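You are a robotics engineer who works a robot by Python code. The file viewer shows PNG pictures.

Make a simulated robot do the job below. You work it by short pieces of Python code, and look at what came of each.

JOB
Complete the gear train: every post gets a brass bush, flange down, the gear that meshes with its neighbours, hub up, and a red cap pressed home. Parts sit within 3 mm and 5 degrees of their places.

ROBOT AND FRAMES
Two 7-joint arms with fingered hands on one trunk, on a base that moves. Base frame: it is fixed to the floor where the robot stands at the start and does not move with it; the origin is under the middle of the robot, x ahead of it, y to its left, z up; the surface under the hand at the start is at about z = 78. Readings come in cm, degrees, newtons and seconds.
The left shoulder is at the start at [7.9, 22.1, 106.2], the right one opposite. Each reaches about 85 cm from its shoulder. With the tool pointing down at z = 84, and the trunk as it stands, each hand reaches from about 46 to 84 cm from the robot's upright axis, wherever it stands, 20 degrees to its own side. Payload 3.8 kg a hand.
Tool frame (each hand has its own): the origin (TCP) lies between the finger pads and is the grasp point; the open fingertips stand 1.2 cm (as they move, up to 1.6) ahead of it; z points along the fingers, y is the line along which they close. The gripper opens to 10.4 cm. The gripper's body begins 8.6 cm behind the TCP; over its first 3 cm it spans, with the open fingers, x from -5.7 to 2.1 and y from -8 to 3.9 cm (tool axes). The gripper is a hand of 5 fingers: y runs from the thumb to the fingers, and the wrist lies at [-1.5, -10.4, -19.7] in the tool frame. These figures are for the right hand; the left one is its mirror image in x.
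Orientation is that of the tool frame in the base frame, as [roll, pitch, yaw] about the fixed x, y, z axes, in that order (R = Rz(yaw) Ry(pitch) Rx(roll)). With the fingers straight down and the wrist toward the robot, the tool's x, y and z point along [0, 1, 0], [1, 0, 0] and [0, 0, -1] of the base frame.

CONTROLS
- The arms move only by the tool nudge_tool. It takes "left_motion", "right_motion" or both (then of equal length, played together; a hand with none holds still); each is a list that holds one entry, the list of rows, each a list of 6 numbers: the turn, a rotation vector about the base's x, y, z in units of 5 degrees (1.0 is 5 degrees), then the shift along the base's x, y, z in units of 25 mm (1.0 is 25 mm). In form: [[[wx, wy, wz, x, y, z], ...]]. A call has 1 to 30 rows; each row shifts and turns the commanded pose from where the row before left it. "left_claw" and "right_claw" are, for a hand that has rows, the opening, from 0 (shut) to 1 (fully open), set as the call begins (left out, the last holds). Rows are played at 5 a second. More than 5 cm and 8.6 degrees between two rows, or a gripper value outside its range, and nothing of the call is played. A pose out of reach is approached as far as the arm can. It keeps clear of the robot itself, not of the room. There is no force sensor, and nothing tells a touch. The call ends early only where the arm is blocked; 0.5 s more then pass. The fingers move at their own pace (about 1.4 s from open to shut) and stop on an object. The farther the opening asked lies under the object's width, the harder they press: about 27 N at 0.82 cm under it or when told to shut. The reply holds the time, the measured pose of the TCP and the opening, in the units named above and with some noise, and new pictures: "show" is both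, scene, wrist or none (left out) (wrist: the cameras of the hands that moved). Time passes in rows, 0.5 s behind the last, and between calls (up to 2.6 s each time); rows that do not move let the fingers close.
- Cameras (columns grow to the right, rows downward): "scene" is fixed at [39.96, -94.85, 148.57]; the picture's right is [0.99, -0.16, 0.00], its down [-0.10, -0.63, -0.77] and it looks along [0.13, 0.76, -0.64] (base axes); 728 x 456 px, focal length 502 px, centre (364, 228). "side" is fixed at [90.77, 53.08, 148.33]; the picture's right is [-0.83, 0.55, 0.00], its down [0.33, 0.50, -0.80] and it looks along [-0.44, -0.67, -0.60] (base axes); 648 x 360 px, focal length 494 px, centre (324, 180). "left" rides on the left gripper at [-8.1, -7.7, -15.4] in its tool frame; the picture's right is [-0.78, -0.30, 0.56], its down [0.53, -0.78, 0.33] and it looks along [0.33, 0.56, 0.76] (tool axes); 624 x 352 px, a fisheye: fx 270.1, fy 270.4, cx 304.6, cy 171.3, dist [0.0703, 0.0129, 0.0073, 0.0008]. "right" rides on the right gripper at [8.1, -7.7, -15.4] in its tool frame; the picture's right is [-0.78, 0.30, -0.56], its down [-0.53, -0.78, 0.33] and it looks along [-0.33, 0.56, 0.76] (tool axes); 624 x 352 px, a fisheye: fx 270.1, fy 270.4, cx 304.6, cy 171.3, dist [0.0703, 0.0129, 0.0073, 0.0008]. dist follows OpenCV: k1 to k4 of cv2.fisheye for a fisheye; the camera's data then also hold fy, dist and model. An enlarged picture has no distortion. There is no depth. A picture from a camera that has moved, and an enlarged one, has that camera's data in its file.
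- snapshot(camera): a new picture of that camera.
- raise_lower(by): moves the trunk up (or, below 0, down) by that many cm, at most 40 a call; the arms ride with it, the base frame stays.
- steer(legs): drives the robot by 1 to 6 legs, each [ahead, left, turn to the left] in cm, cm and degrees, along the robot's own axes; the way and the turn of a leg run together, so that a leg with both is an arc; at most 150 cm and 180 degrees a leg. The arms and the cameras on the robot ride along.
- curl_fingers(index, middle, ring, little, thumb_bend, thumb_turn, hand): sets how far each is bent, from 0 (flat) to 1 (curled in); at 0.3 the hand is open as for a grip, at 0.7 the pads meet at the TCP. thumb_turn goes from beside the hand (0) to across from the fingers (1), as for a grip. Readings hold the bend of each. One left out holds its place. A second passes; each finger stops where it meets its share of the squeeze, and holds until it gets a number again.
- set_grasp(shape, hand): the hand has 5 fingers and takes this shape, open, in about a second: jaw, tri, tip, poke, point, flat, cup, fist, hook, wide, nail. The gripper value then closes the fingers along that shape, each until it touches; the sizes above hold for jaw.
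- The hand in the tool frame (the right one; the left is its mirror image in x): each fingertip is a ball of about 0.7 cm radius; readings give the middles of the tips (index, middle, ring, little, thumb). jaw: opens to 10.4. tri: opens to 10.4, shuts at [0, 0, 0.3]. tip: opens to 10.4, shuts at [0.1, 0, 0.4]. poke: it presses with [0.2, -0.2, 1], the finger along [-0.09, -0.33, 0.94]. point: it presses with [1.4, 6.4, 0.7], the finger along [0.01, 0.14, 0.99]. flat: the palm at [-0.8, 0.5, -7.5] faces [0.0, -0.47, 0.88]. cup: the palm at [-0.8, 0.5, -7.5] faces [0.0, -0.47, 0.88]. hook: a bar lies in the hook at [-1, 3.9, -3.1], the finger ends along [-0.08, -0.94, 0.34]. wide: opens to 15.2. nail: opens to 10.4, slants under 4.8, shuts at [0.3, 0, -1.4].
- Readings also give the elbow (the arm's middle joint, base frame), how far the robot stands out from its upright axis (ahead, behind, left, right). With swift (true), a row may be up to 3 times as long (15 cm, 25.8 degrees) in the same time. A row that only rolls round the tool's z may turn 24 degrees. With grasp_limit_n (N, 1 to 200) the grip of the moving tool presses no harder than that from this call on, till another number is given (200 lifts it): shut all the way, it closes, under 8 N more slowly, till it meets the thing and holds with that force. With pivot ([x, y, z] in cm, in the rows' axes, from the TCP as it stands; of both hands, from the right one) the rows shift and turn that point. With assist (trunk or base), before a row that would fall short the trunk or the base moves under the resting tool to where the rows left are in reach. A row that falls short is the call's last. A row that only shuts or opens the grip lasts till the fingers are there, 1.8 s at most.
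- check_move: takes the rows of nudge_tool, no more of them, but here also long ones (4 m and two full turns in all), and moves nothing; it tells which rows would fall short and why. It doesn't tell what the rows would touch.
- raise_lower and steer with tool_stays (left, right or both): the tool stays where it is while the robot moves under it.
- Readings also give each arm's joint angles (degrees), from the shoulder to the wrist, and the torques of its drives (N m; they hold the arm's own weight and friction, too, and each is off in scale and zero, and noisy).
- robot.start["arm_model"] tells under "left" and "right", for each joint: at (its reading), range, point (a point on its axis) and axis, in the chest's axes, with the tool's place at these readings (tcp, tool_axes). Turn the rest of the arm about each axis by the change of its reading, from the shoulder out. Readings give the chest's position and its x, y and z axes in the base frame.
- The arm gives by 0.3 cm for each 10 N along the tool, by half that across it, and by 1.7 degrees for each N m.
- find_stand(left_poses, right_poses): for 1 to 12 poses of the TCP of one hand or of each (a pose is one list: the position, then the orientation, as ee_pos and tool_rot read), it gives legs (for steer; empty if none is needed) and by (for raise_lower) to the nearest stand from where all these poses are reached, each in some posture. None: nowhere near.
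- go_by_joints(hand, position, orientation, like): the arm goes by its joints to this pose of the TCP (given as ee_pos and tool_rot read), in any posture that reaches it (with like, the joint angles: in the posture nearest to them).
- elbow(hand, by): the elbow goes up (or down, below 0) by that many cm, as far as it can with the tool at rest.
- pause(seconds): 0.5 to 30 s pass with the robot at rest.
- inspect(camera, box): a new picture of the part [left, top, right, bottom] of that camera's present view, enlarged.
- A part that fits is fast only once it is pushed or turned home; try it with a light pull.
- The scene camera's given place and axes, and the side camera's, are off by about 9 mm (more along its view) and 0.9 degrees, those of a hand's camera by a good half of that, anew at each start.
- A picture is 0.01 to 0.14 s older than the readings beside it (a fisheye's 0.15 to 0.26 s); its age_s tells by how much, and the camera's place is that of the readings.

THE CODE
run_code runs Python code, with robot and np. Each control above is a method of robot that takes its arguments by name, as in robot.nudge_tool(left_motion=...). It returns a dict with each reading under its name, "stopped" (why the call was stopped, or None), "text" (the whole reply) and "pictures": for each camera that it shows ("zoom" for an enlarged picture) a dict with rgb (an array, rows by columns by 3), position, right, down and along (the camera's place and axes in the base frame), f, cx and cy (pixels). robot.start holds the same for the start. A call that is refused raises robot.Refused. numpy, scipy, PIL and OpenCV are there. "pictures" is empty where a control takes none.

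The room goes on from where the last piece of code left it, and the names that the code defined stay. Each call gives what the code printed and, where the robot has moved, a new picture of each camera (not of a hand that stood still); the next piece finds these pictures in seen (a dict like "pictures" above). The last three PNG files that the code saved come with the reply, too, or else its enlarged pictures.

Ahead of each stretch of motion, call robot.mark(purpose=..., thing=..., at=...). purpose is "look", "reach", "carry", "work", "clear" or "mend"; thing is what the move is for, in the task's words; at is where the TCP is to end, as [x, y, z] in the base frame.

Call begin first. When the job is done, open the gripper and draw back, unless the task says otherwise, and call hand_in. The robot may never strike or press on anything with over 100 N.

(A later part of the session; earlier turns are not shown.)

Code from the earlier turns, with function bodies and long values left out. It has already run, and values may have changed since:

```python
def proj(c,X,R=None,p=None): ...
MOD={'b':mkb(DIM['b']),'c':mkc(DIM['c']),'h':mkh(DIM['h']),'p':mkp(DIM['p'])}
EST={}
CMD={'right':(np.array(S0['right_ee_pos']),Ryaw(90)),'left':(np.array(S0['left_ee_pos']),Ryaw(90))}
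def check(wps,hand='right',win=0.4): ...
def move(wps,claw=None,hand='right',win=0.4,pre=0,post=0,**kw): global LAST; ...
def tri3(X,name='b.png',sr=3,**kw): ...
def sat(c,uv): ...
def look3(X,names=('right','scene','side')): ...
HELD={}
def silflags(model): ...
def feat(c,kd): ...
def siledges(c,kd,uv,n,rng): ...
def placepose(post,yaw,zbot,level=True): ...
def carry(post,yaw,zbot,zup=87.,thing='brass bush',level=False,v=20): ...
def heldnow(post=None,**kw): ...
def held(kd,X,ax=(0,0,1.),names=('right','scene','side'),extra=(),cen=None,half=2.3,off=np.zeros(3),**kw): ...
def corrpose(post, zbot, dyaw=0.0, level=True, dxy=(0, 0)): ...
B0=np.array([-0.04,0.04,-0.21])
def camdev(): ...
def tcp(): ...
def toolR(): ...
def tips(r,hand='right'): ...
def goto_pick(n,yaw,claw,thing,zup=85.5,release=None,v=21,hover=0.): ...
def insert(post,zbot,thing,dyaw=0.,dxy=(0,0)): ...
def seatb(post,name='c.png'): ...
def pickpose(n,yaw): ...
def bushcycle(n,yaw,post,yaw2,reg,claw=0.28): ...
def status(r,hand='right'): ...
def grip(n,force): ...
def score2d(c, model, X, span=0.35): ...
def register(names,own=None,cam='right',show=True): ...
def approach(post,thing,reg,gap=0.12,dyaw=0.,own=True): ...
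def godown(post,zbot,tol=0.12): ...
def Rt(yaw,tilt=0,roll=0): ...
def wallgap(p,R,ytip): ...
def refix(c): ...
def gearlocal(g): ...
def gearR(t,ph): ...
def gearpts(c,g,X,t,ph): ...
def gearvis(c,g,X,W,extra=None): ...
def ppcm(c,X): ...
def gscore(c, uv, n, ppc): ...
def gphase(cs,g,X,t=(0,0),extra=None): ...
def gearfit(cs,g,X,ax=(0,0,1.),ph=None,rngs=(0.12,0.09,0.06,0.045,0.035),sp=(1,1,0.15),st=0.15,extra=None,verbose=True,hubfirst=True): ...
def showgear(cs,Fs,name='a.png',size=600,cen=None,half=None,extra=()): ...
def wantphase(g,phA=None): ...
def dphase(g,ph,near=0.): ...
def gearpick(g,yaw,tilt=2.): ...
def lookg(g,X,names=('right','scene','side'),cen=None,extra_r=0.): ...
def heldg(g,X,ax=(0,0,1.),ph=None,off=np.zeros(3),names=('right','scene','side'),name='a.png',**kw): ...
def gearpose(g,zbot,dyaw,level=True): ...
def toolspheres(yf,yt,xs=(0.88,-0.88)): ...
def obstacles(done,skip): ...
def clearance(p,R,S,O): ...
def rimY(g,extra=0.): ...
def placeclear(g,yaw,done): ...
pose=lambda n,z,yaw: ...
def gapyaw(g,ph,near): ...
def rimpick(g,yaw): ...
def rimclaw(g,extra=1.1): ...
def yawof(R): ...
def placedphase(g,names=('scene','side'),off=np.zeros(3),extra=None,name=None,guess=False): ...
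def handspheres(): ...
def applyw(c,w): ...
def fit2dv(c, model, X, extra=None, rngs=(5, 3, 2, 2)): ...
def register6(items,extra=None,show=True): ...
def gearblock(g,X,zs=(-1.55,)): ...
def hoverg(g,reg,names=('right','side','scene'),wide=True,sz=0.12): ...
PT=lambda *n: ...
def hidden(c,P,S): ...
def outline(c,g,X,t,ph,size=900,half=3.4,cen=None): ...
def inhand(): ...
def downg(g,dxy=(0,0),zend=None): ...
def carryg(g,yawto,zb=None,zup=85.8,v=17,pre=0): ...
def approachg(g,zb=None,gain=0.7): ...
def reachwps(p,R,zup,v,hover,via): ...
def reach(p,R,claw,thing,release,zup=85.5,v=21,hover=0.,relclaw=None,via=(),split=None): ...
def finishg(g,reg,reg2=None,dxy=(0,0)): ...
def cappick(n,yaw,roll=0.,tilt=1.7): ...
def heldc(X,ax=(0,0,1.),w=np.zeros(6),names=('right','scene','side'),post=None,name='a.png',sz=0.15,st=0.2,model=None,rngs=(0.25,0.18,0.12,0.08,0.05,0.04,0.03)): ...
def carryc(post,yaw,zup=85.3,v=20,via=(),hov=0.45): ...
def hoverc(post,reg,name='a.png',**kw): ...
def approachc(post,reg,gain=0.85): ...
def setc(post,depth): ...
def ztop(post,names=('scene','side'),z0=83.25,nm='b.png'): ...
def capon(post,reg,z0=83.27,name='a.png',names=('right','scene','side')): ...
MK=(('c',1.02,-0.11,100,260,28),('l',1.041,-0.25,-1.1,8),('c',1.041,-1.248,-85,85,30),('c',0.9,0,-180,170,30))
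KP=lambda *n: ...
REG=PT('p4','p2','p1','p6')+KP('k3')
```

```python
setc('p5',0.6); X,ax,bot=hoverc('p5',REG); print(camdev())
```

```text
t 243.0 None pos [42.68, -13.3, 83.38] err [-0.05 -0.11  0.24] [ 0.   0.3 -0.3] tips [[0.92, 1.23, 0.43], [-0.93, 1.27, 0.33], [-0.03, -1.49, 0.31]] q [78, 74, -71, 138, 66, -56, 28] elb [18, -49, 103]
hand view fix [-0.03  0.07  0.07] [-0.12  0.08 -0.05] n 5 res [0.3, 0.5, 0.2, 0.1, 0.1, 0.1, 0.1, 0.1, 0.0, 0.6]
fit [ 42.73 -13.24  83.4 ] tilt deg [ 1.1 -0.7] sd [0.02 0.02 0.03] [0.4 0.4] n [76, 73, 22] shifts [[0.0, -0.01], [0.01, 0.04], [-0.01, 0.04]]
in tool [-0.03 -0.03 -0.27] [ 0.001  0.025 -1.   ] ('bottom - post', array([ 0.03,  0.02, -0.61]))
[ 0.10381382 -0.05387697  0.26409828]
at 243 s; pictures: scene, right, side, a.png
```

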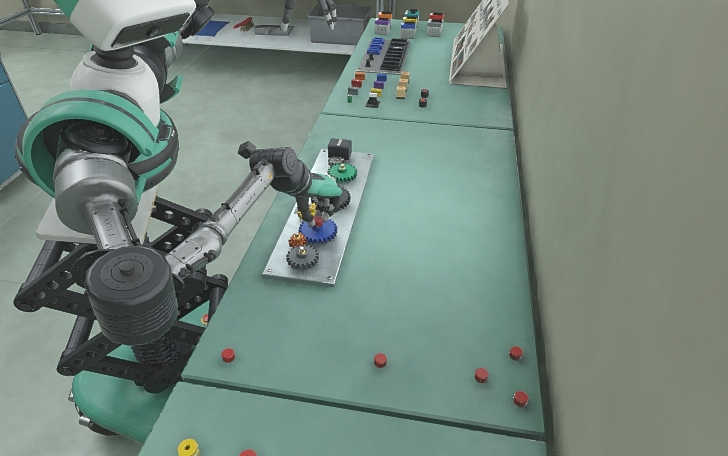

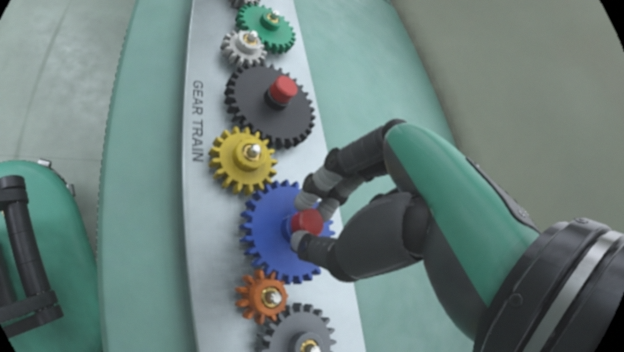

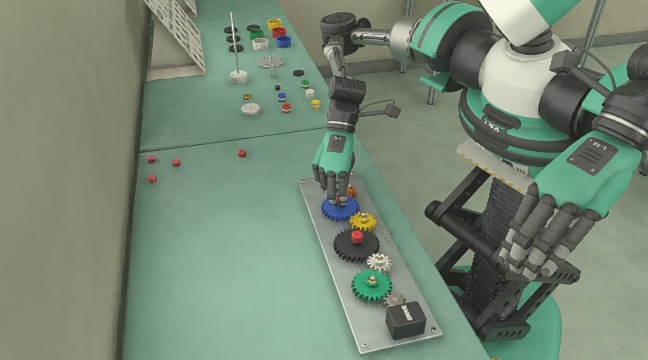

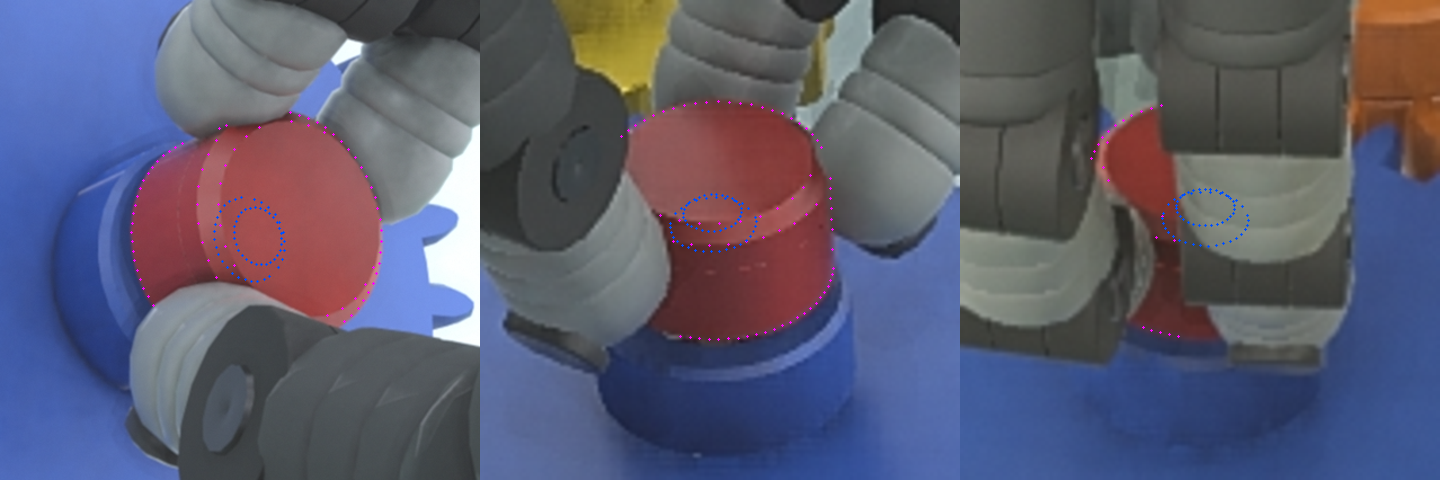

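```python
def pressc(post,over=1.38,lim=27):
    p0,R0=CMD['right']; d=HELD['X'][2]-83.23+over; HELD['pre']=(p0.copy(),HELD['X'][2])
    robot.mark(purpose='work',thing='red cap',at=(p0+B0-[0,0,HELD['X'][2]-83.23]).tolist())
    r=move([(p0-[0,0,d],R0,1.8)],claw=0,pre=1,post=1,grasp_limit_n=lim); print(r['right_joint torques'])
    X,ax,bot=capon(post,REG); print('camdev',camdev().round(2)); return X
X=pressc('p5')
```

```text
t 244.9 None pos [42.6, -13.32, 82.75] err [-0.13 -0.13  1.16] [ 0.2 -0.6 -0.1] tips [[0.84, 1.14, 0.39], [-1.45, 0.89, 0.15], [0.07, -1.32, 0.28]] q [77, 74, -71, 138, 64, -55, 28] elb [18, -50, 103]
[1.77, 1.46, -0.02, -1.1, -0.34, -0.14, -0.07]
hand view fix [ 0.01 -0.02 -0.11] [-0.12 -0.02 -0.09] n 5 res [0.0, 0.5, 0.1, 0.1, 0.3, 0.1, 0.4, 0.1, 0.1, 0.4]
fit [ 42.68 -13.25  83.23] tilt deg [-0.  -0.8] sd [0.02 0.02 0.03] [0.4 0.4] n [78, 56, 36] shifts [[-0.01, 0.0], [0.02, 0.0], [-0.03, 0.04]]
in tool [ 0.02 -0.05 -1.64] [ 0.011  0.009 -1.   ] ('bottom - post', array([ 0.01,  0.02, -0.78]))
camdev [-0.22 -0.1   1.23]
at 245 s; pictures: scene, right, side, a.png
```

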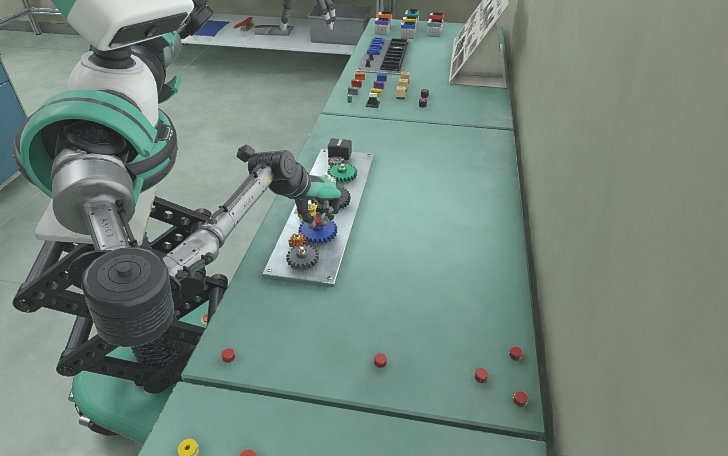

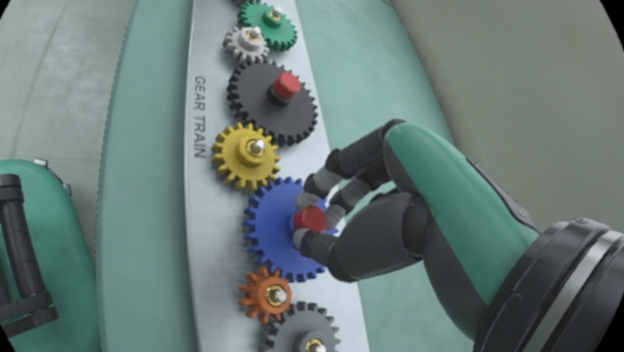

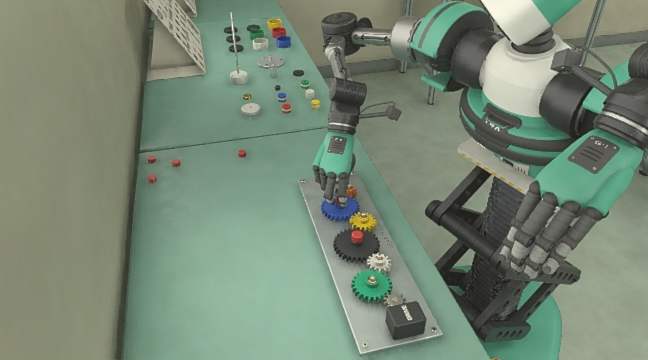

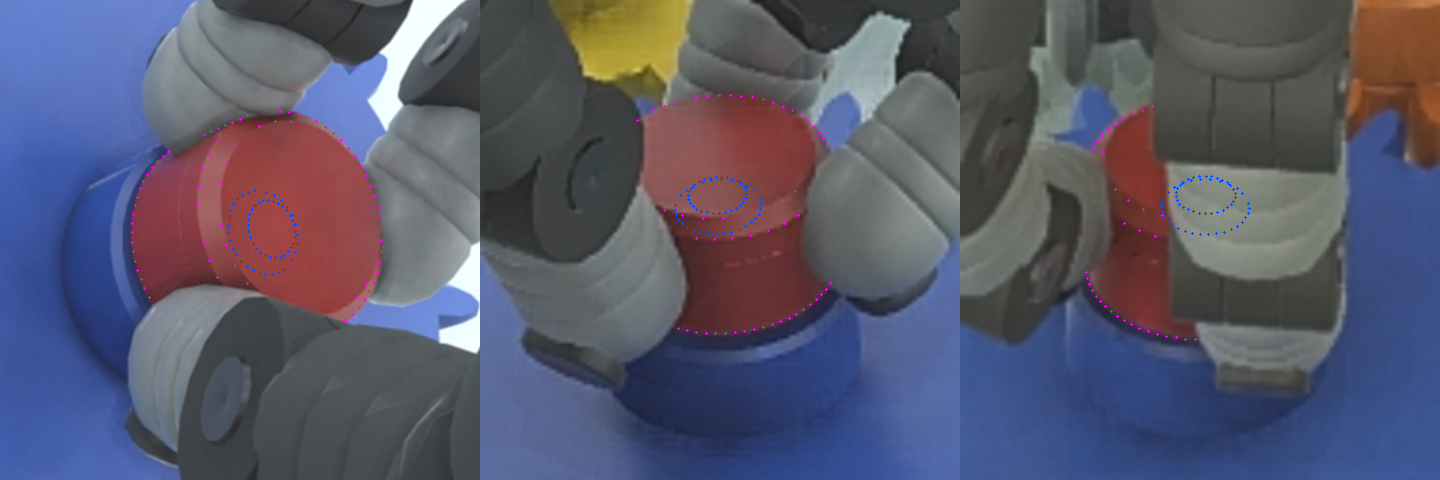

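```python
def pullc(post,rel,pull=0.75):
    p0,R0=CMD['right']
    robot.mark(purpose='work',thing='red cap',at=(p0+B0+[0,0,rel+pull]).tolist())
    move([(p0+[0,0,rel],R0,3.0)])
    r=move([(p0+[0,0,rel+pull],R0,1.3)],claw=0,pre=1,post=1,grasp_limit_n=4); print(r['right_joint torques'])
    X,ax,bot=capon(post,REG,name='b.png'); print('camdev',camdev().round(2)); return X
X=pullc('p5',1.15)
```

```text
t 245.9 None pos [42.61, -13.42, 82.95] err [-0.12 -0.23  0.21] [ 0.1  0.1 -0.1] tips [[0.82, 1.32, 0.43], [-1.32, 0.84, 0.19], [0.09, -1.27, 0.2]] q [78, 74, -71, 138, 66, -56, 28] elb [18, -50, 102]
t 247.4 None pos [42.88, -13.52, 83.32] err [ 0.15 -0.33 -0.17] [-0.1  0.3 -0.5] tips [[0.91, 1.36, 0.47], [-0.96, 1.16, 0.44], [0.02, -1.6, 0.41]] q [78, 74, -70, 138, 66, -56, 28] elb [18, -50, 102]
[10.68, 1.45, 7.85, 3.58, 0.17, 1.41, 0.22]
hand view fix [0.03 0.03 0.08] [-0.01 -0.   -0.08] n 5 res [0.1, 0.3, 0.2, 0.2, 0.0, 0.1, 0.1, 0.0, 0.1, 0.6]
fit [ 42.68 -13.24  83.22] tilt deg [ 0.3 -0.2] sd [0.02 0.02 0.03] [0.4 0.4] n [80, 64, 21] shifts [[-0.01, -0.0], [0.02, 0.0], [-0.04, 0.03]]
in tool [-0.02 -0.08  0.27] [ 0.016  0.02  -1.   ] ('bottom - post', array([-0.  ,  0.01, -0.79]))
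camdev [ 0.12 -0.15 -0.11]
at 247 s; pictures: scene, right, left, side, b.png
```

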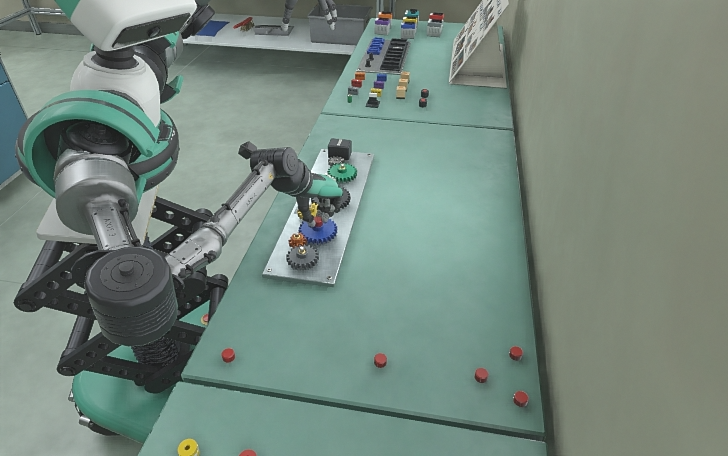

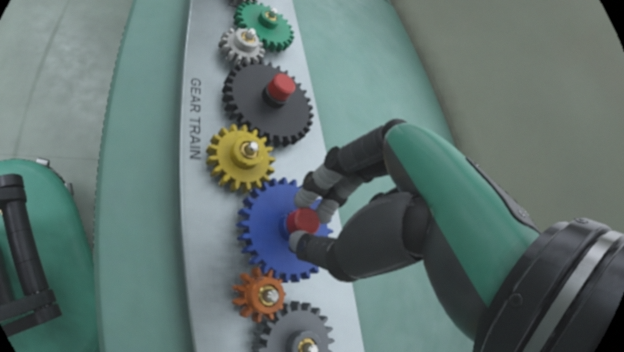

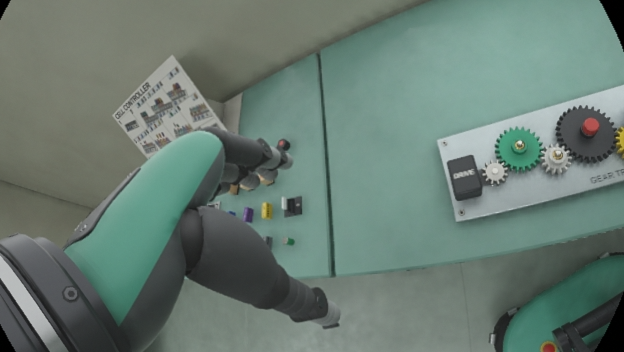

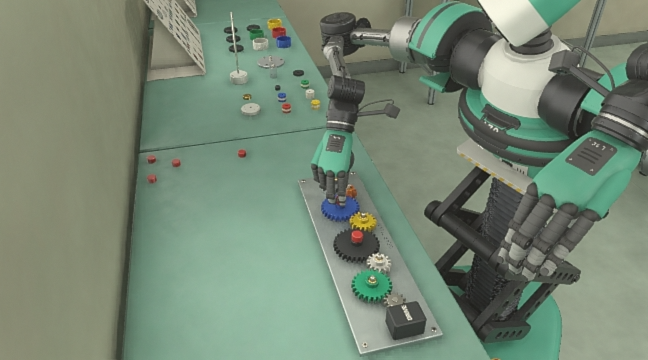

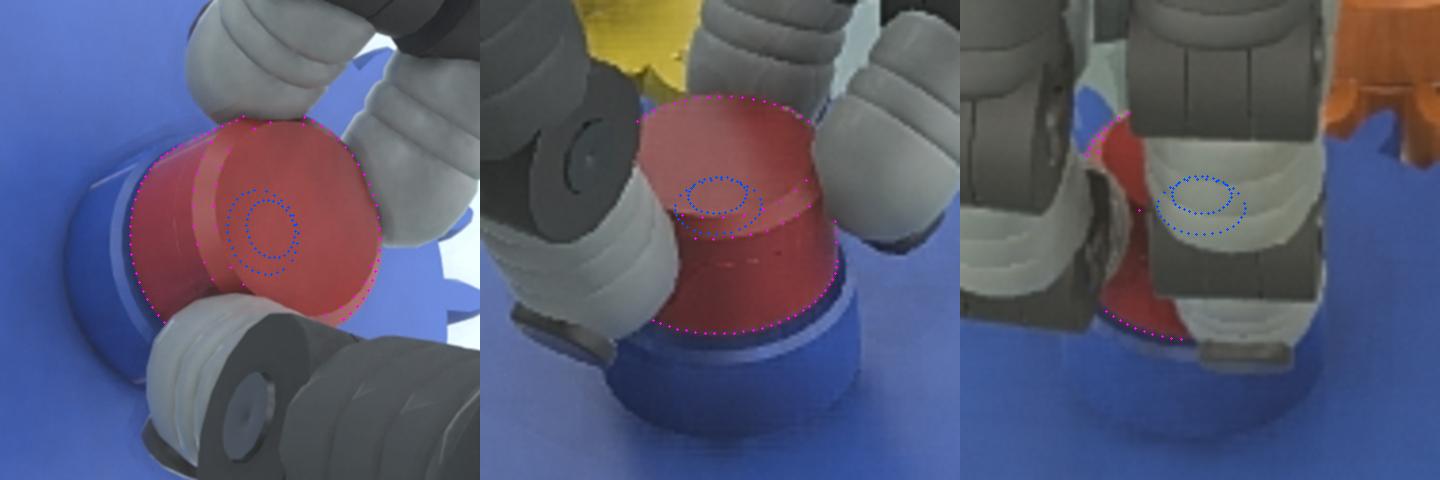

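```python
p0,R0=CMD['right']
robot.mark(purpose='work',thing='red cap',at=[float(EST['p5'][0]),float(EST['p5'][1]),84.2])
r=move([(np.r_[p0[:2],84.65-B0[2]],R0,3.0)],claw=0,post=2,grasp_limit_n=4)
print(camdev().round(2), r['right_finger_gap'])
tri3(np.r_[EST['p5'][:2],83.23],items=[(MOD['c'],np.r_[EST['p5'][:2],83.23])])
```

```text
t 249.1 None pos [42.63, -13.34, 84.81] err [-0.1  -0.15  0.16] [ 0.1 -0.  -0.1] tips [[0.8, 0.36, 0.42], [-0.92, 0.44, 0.37], [-0.03, -0.55, 0.31]] q [79, 74, -69, 138, 69, -58, 27] elb [18, -50, 103]
[ 0.02 -0.17  0.21] 0.02
at 249 s; pictures: scene, right, side, b.png
```

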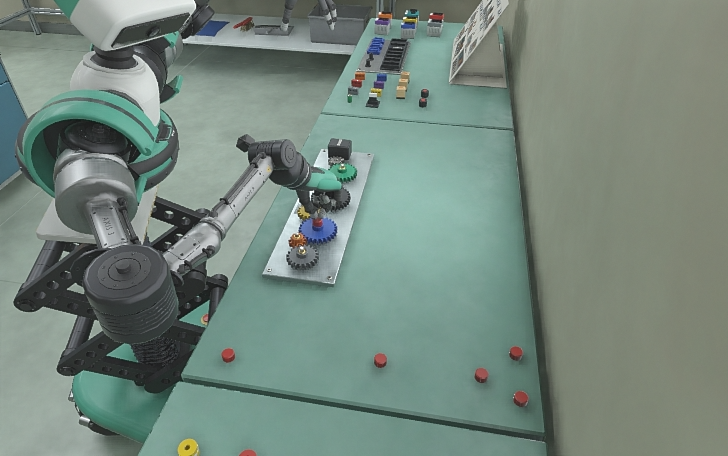

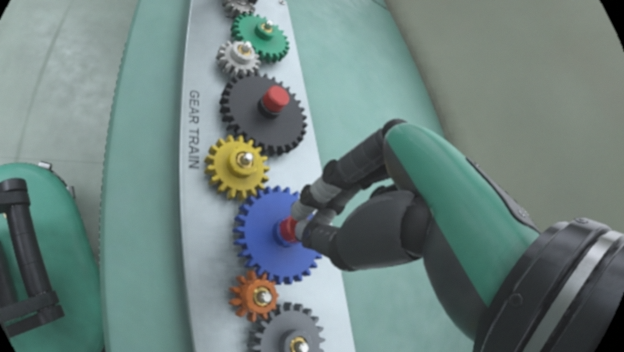

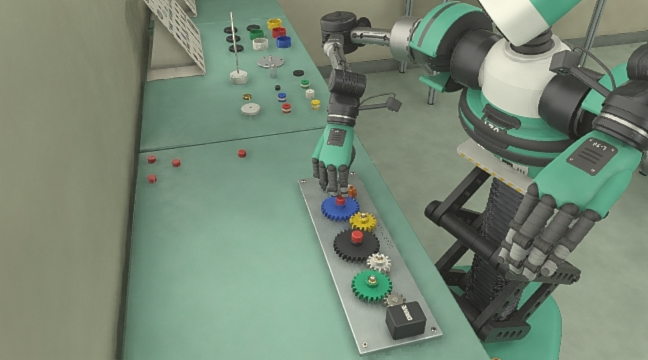

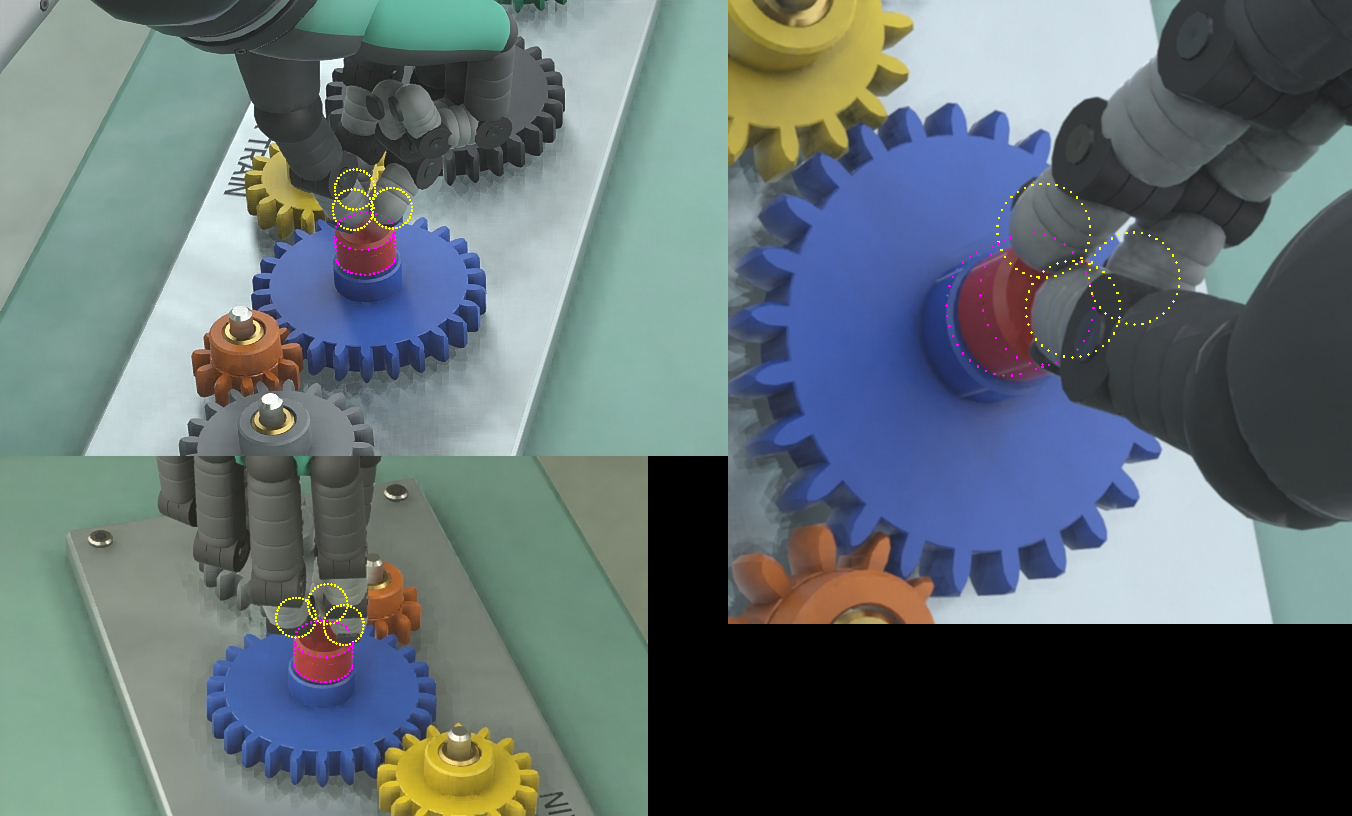

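```python
Xk=np.r_[EST['p5'][:2],82.4]
A=look3(Xk,('scene','side'))
p0,R0=CMD['right']; q=np.r_[p0[:2],82.62-B0[2]]+(R0@[0.03,-0.08,0])*[1,1,0]
robot.mark(purpose='work',thing='red cap',at=[float(EST['p5'][0]),float(EST['p5'][1]),84.2])
r=move([(q,R0,2.2)],claw=0,post=1,grasp_limit_n=27)
print(camdev().round(2), r['right_joint torques'])
B=look3(Xk,('scene','side'))
from PIL import Image
def crop(c,X,half=2.0,sz=500):
    u=proj(c,X)[0]; h=half*ppcm(c,X); return np.array(Image.fromarray(c['rgb']).transform((sz,sz),Image.EXTENT,(u[0]-h,u[1]-h,u[0]+h,u[1]+h),Image.BICUBIC))
Image.fromarray(np.vstack([np.hstack([crop(a,Xk),crop(b,Xk)]) for a,b in zip(A,B)])).save('a.png')
```

```text
t 250.8 None pos [42.53, -13.14, 84.16] err [-0.12  0.07  1.54] [ 0.4 -0.8 -0.1] tips [[0.84, 0.17, 0.44], [-0.89, 0.04, 0.19], [0.05, 0.02, 0.06]] q [78, 74, -69, 138, 66, -56, 28] elb [18, -50, 103]
[-0.2   0.02  1.47] [-1.53, 3.44, -2.89, -0.82, -0.08, -1.51, -0.37]
at 251 s; pictures: scene, right, side, a.png
```

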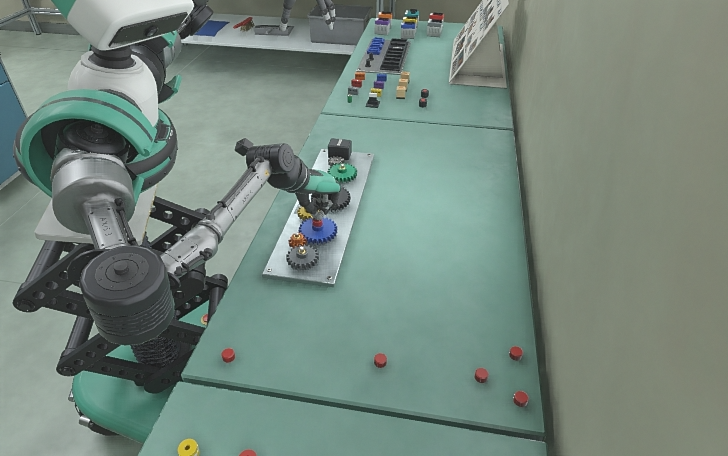

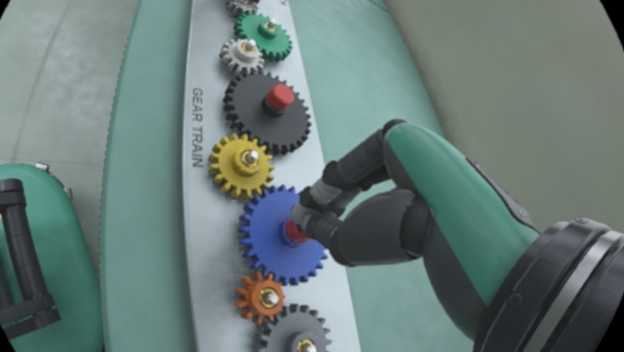

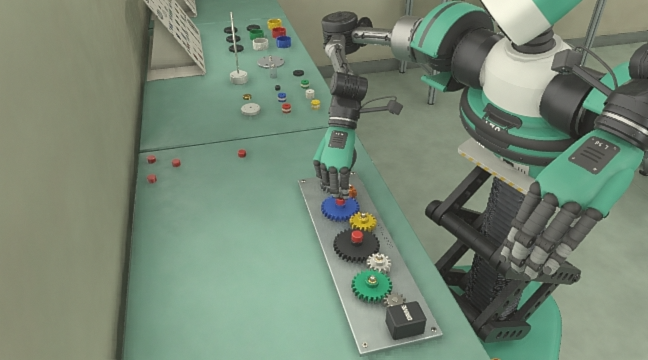

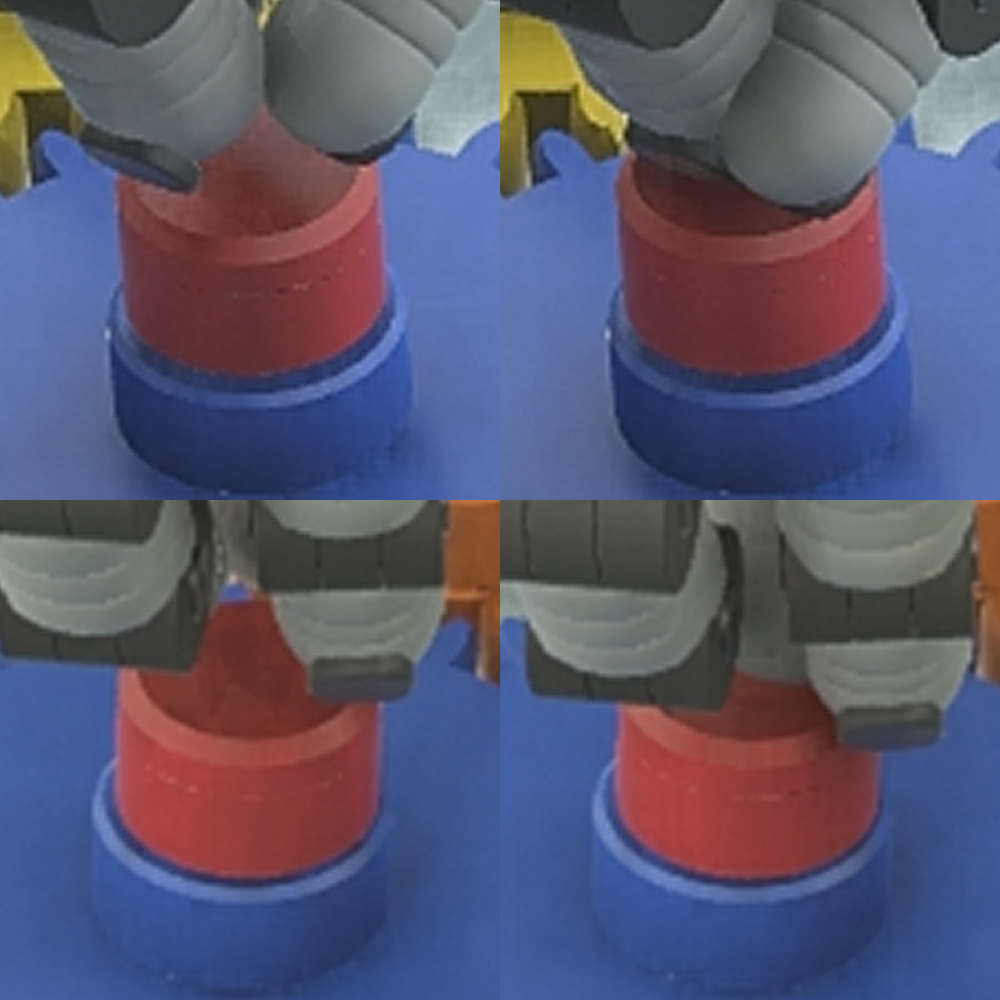

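```python
EST['k5']=np.r_[EST['p5'][:2],83.23]; EST['k3'][2]=83.23
p,R=cappick('c2',102); print(wallgap(p,R,2.3))
p0,R0=CMD['right']
robot.mark(purpose='clear',thing='red cap',at=[float(p0[0]),float(p0[1]),85.3])
wps=reachwps(p,R,86.0,21,0.,()); print(check(wps))
move([(np.r_[p0[:2],85.3],R0,9)],win=0.3)
robot.mark(purpose='reach',thing='red cap',at=p.tolist())
move(wps[1:],claw=0.33)
print(camdev())
tri3(EST['c2'],items=[(MOD['c'],EST['c2'])])
```

```text
[ 5.21  6.3   6.65  7.88  5.97  5.45  6.14 19.26]
(18, 'every row is in reach')
t 251.8 None pos [42.56, -13.44, 85.26] err [-0.09 -0.23  0.17] [ 0.   0.1 -0.3] tips [[0.84, 0.17, 0.44], [-0.89, 0.04, 0.19], [0.05, 0.02, 0.06]] q [82, 75, -70, 138, 70, -58, 27] elb [18, -49, 103]
t 255.6 None pos [65.76, -52.25, 79.28] err [-0.   -0.13  0.17] [-0.1 -0.   0.1] tips [[0.9, 2.38, 0.43], [-0.9, 2.38, 0.43], [0.0, -2.5, 0.28]] q [82, 60, -66, 50, 98, -52, -31] elb [24, -46, 101]
[-0.00245404 -0.07986125  0.17784411]
at 256 s; pictures: scene, right, side, b.png
```

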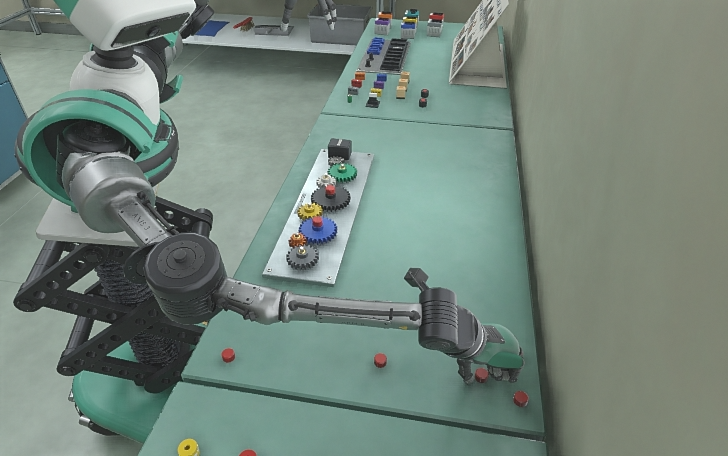

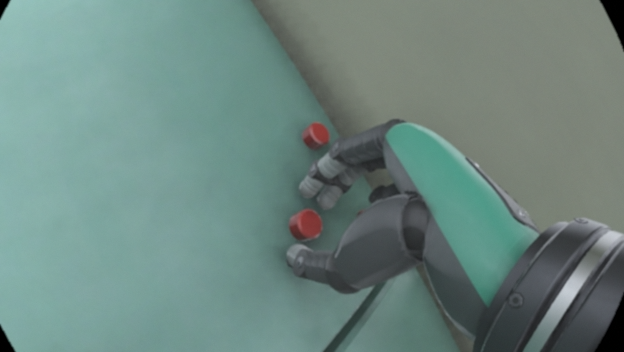

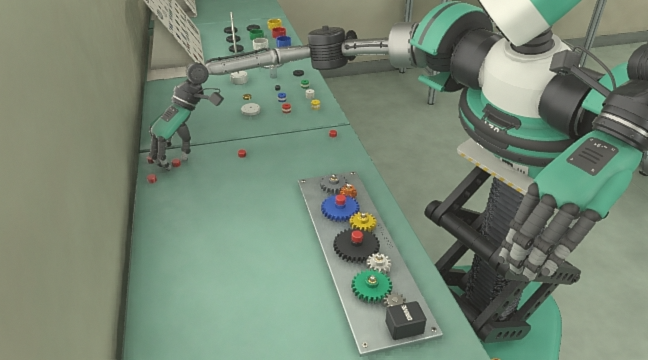

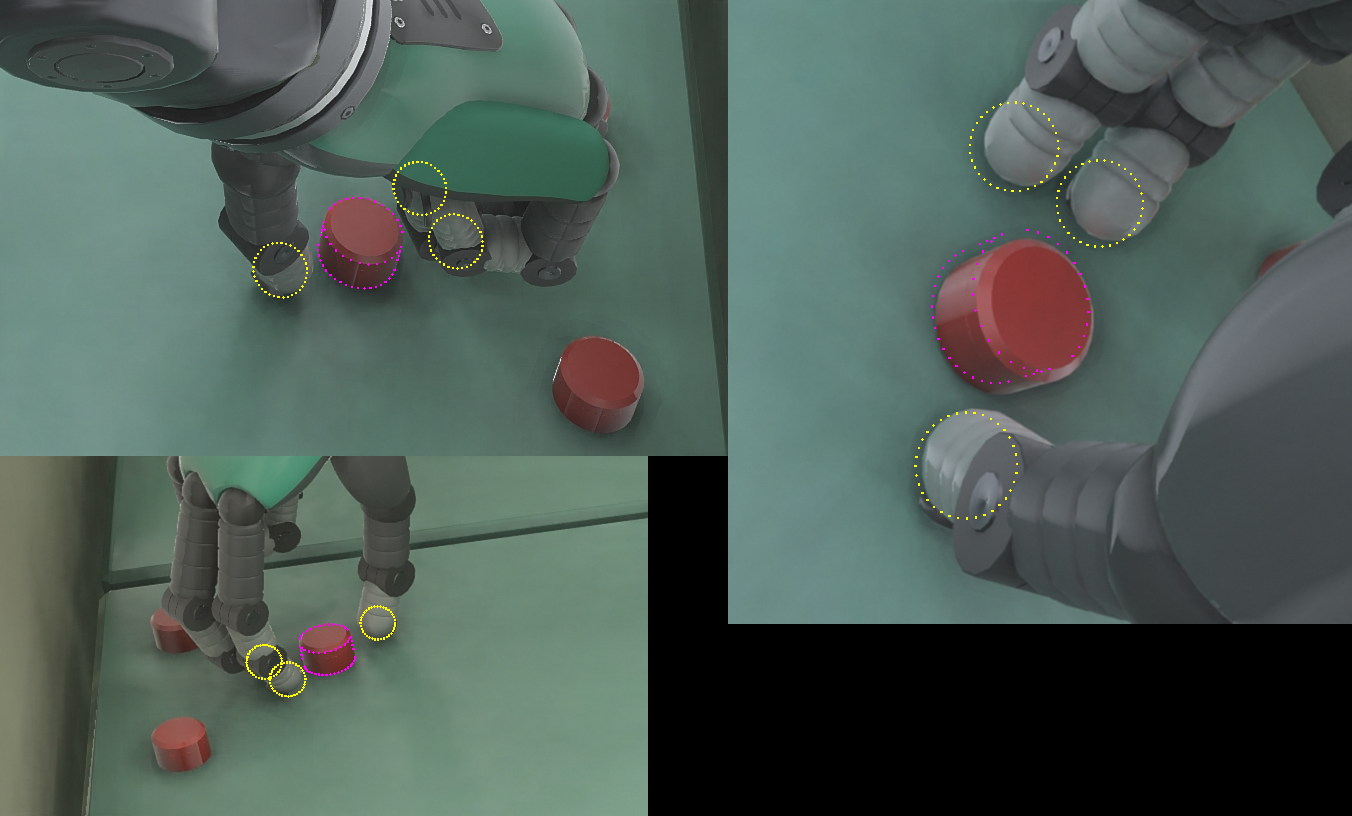

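```python
move([],claw=0,pre=3,grasp_limit_n=10)
X,ax,bot=heldc(EST['c2'],sz=0.05,st=0.05,name='b.png')
print(X-EST['c2'])
assert np.linalg.norm(X-EST['c2'])<0.4 and ax[2]>0.995
carryc('p4',120,zup=85.9)
REG=PT('p2','p1','p6')+KP('k3','k5')
register6(REG)
X,ax,bot=hoverc('p4',REG)
```

```text
t 257.3 None pos [65.76, -52.24, 79.26] err [-0.   -0.12  0.15] [-0.1  0.2  0.1] tips [[0.97, 1.09, 0.44], [-0.85, 1.37, 0.38], [-0.1, -1.56, 0.24]] q [82, 60, -66, 50, 98, -52, -31] elb [24, -46, 101]
fit [ 65.77 -52.23  79.36] tilt deg [0.9 1.2] sd [0.02 0.02 0.02] [0.4 0.3] n [62, 76, 60] shifts [[0.01, 0.02], [0.02, -0.07], [-0.01, 0.05]]
in tool [-0.11 -0.01 -0.25] [ 0.017  0.049 -0.999] 
[ 0.00629828 -0.13949556  0.0272582 ]
t 262.0 None pos [41.31, -6.93, 84.28] err [-0.09 -0.18  0.07] [ 0.1  0.2 -0.2] tips [[0.91, 1.11, 0.52], [-0.87, 1.19, 0.26], [0.03, -1.62, 0.23]] q [82, 60, -74, 142, 50, -71, 55] elb [24, -46, 100]
   p2 [ 0.23 -0.04] res 0.003 0.85
   p1 [ 0.25 -0.04] res 0.002 0.95
   p6 [ 0.21 -0.09] res 0.001 0.91
   k3 [ 0.22 -0.08] res 0.009 0.97
   k5 [ 0.2  -0.06] res 0.006 1.0
hand view fix [0.02 0.04 0.01] [-0.18  0.06 -0.02] n 5 res [0.0, 0.2, 0.0, 0.1, 0.2, 0.1, 0.1, 0.5, 0.4, 0.4]
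hand view fix [0.02 0.04 0.01] [-0.19  0.06 -0.02] n 5 res [0.0, 0.1, 0.1, 0.1, 0.2, 0.1, 0.1, 0.5, 0.4, 0.5]
fit [41.17 -6.85 84.36] tilt deg [-1.2  1. ] sd [0.02 0.02 0.03] [0.4 0.4] n [75, 77, 18] shifts [[-0.01, -0.0], [0.03, 0.02], [-0.01, 0.02]]
in tool [ 0.04 -0.24 -0.16] [ 0.041  0.04  -0.998] ('bottom - post', array([-0.24, -0.01,  0.35]))
at 262 s; pictures: scene, right, side, b.png, a.png
```

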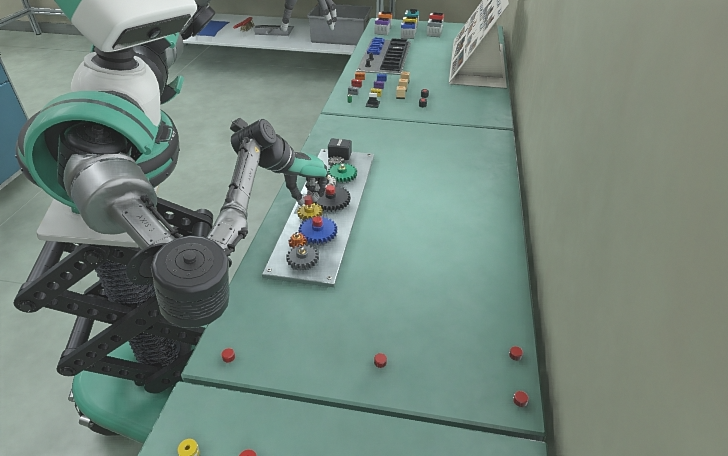

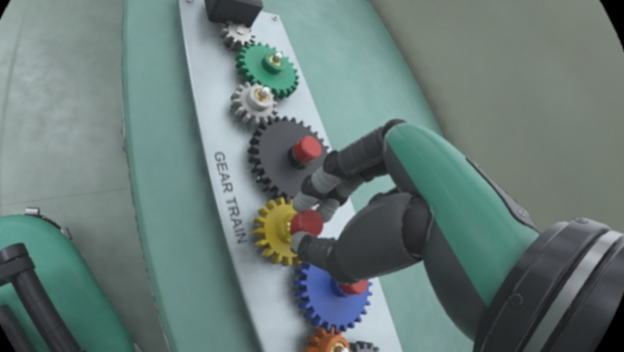

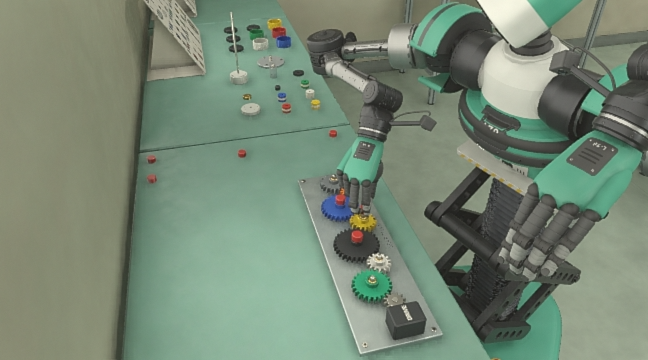

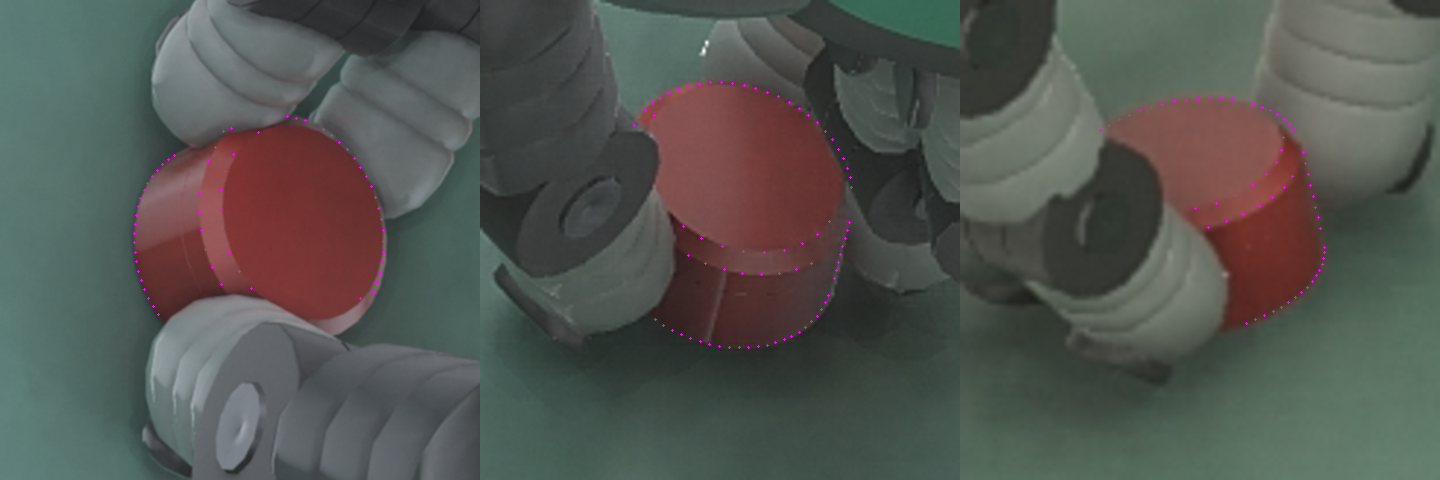

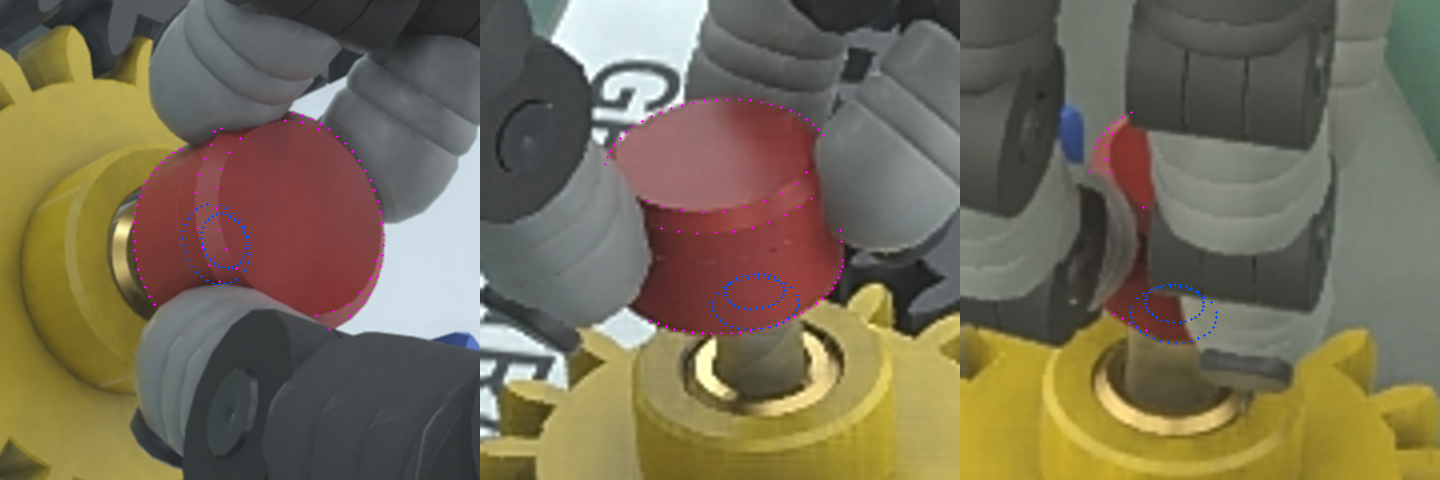

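```python
X,ax,bot=approachc('p4',REG); print(camdev().round(2))
e=np.linalg.norm((bot-EST['p4'])[:2])
if e<0.16 and ax[2]>np.cos(np.radians(2.5)):
    setc('p4',0.6); X,ax,bot=hoverc('p4',REG); print(camdev().round(2))
```

```text
t 263.1 None pos [41.76, -6.78, 84.04] err [ 0.13 -0.01  0.04] [-0.4  0.1 -0.3] tips [[0.86, 0.99, 0.47], [-0.87, 1.19, 0.26], [0.03, -1.62, 0.23]] q [82, 60, -74, 141, 51, -70, 54] elb [24, -46, 100]
hand view fix [-0.01  0.05  0.04] [-0.19  0.13  0.04] n 4 res [0.1, 0.1, 0.1, 0.0, 0.2, 0.4, 0.2, 0.3]
fit [41.51 -6.8  84.17] tilt deg [-1.7  0.9] sd [0.02 0.02 0.03] [0.5 0.4] n [69, 75, 18] shifts [[-0.01, 0.0], [0.04, 0.0], [-0.02, 0.02]]
in tool [ 0.03 -0.11 -0.17] [ 0.069  0.022 -0.997] ('bottom - post', array([0.11, 0.04, 0.16]))
[ 0.09 -0.02  0.04]
t 264.6 None pos [41.45, -6.85, 83.38] err [-0.07 -0.05  0.13] [-0.4  0.1 -0.3] tips [[0.86, 0.99, 0.47], [-0.72, 1.3, 0.39], [-0.07, -1.58, 0.38]] q [81, 60, -75, 141, 49, -69, 54] elb [24, -46, 100]
hand view fix [0.01 0.03 0.02] [-0.07  0.02 -0.05] n 3 res [0.1, 0.1, 0.0, 0.1, 0.0, 0.1]
fit [41.41 -6.83 83.42] tilt deg [-0.6  0.6] sd [0.02 0.02 0.03] [0.4 0.4] n [70, 75, 15] shifts [[-0.0, -0.01], [0.01, 0.04], [-0.01, 0.02]]
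in tool [ 0.04 -0.11 -0.17] [ 0.055  0.036 -0.998] ('bottom - post', array([-0.02,  0.02, -0.6 ]))
[-0.03  0.07  0.11]
at 265 s; pictures: scene, right, side, b.png, a.png
```

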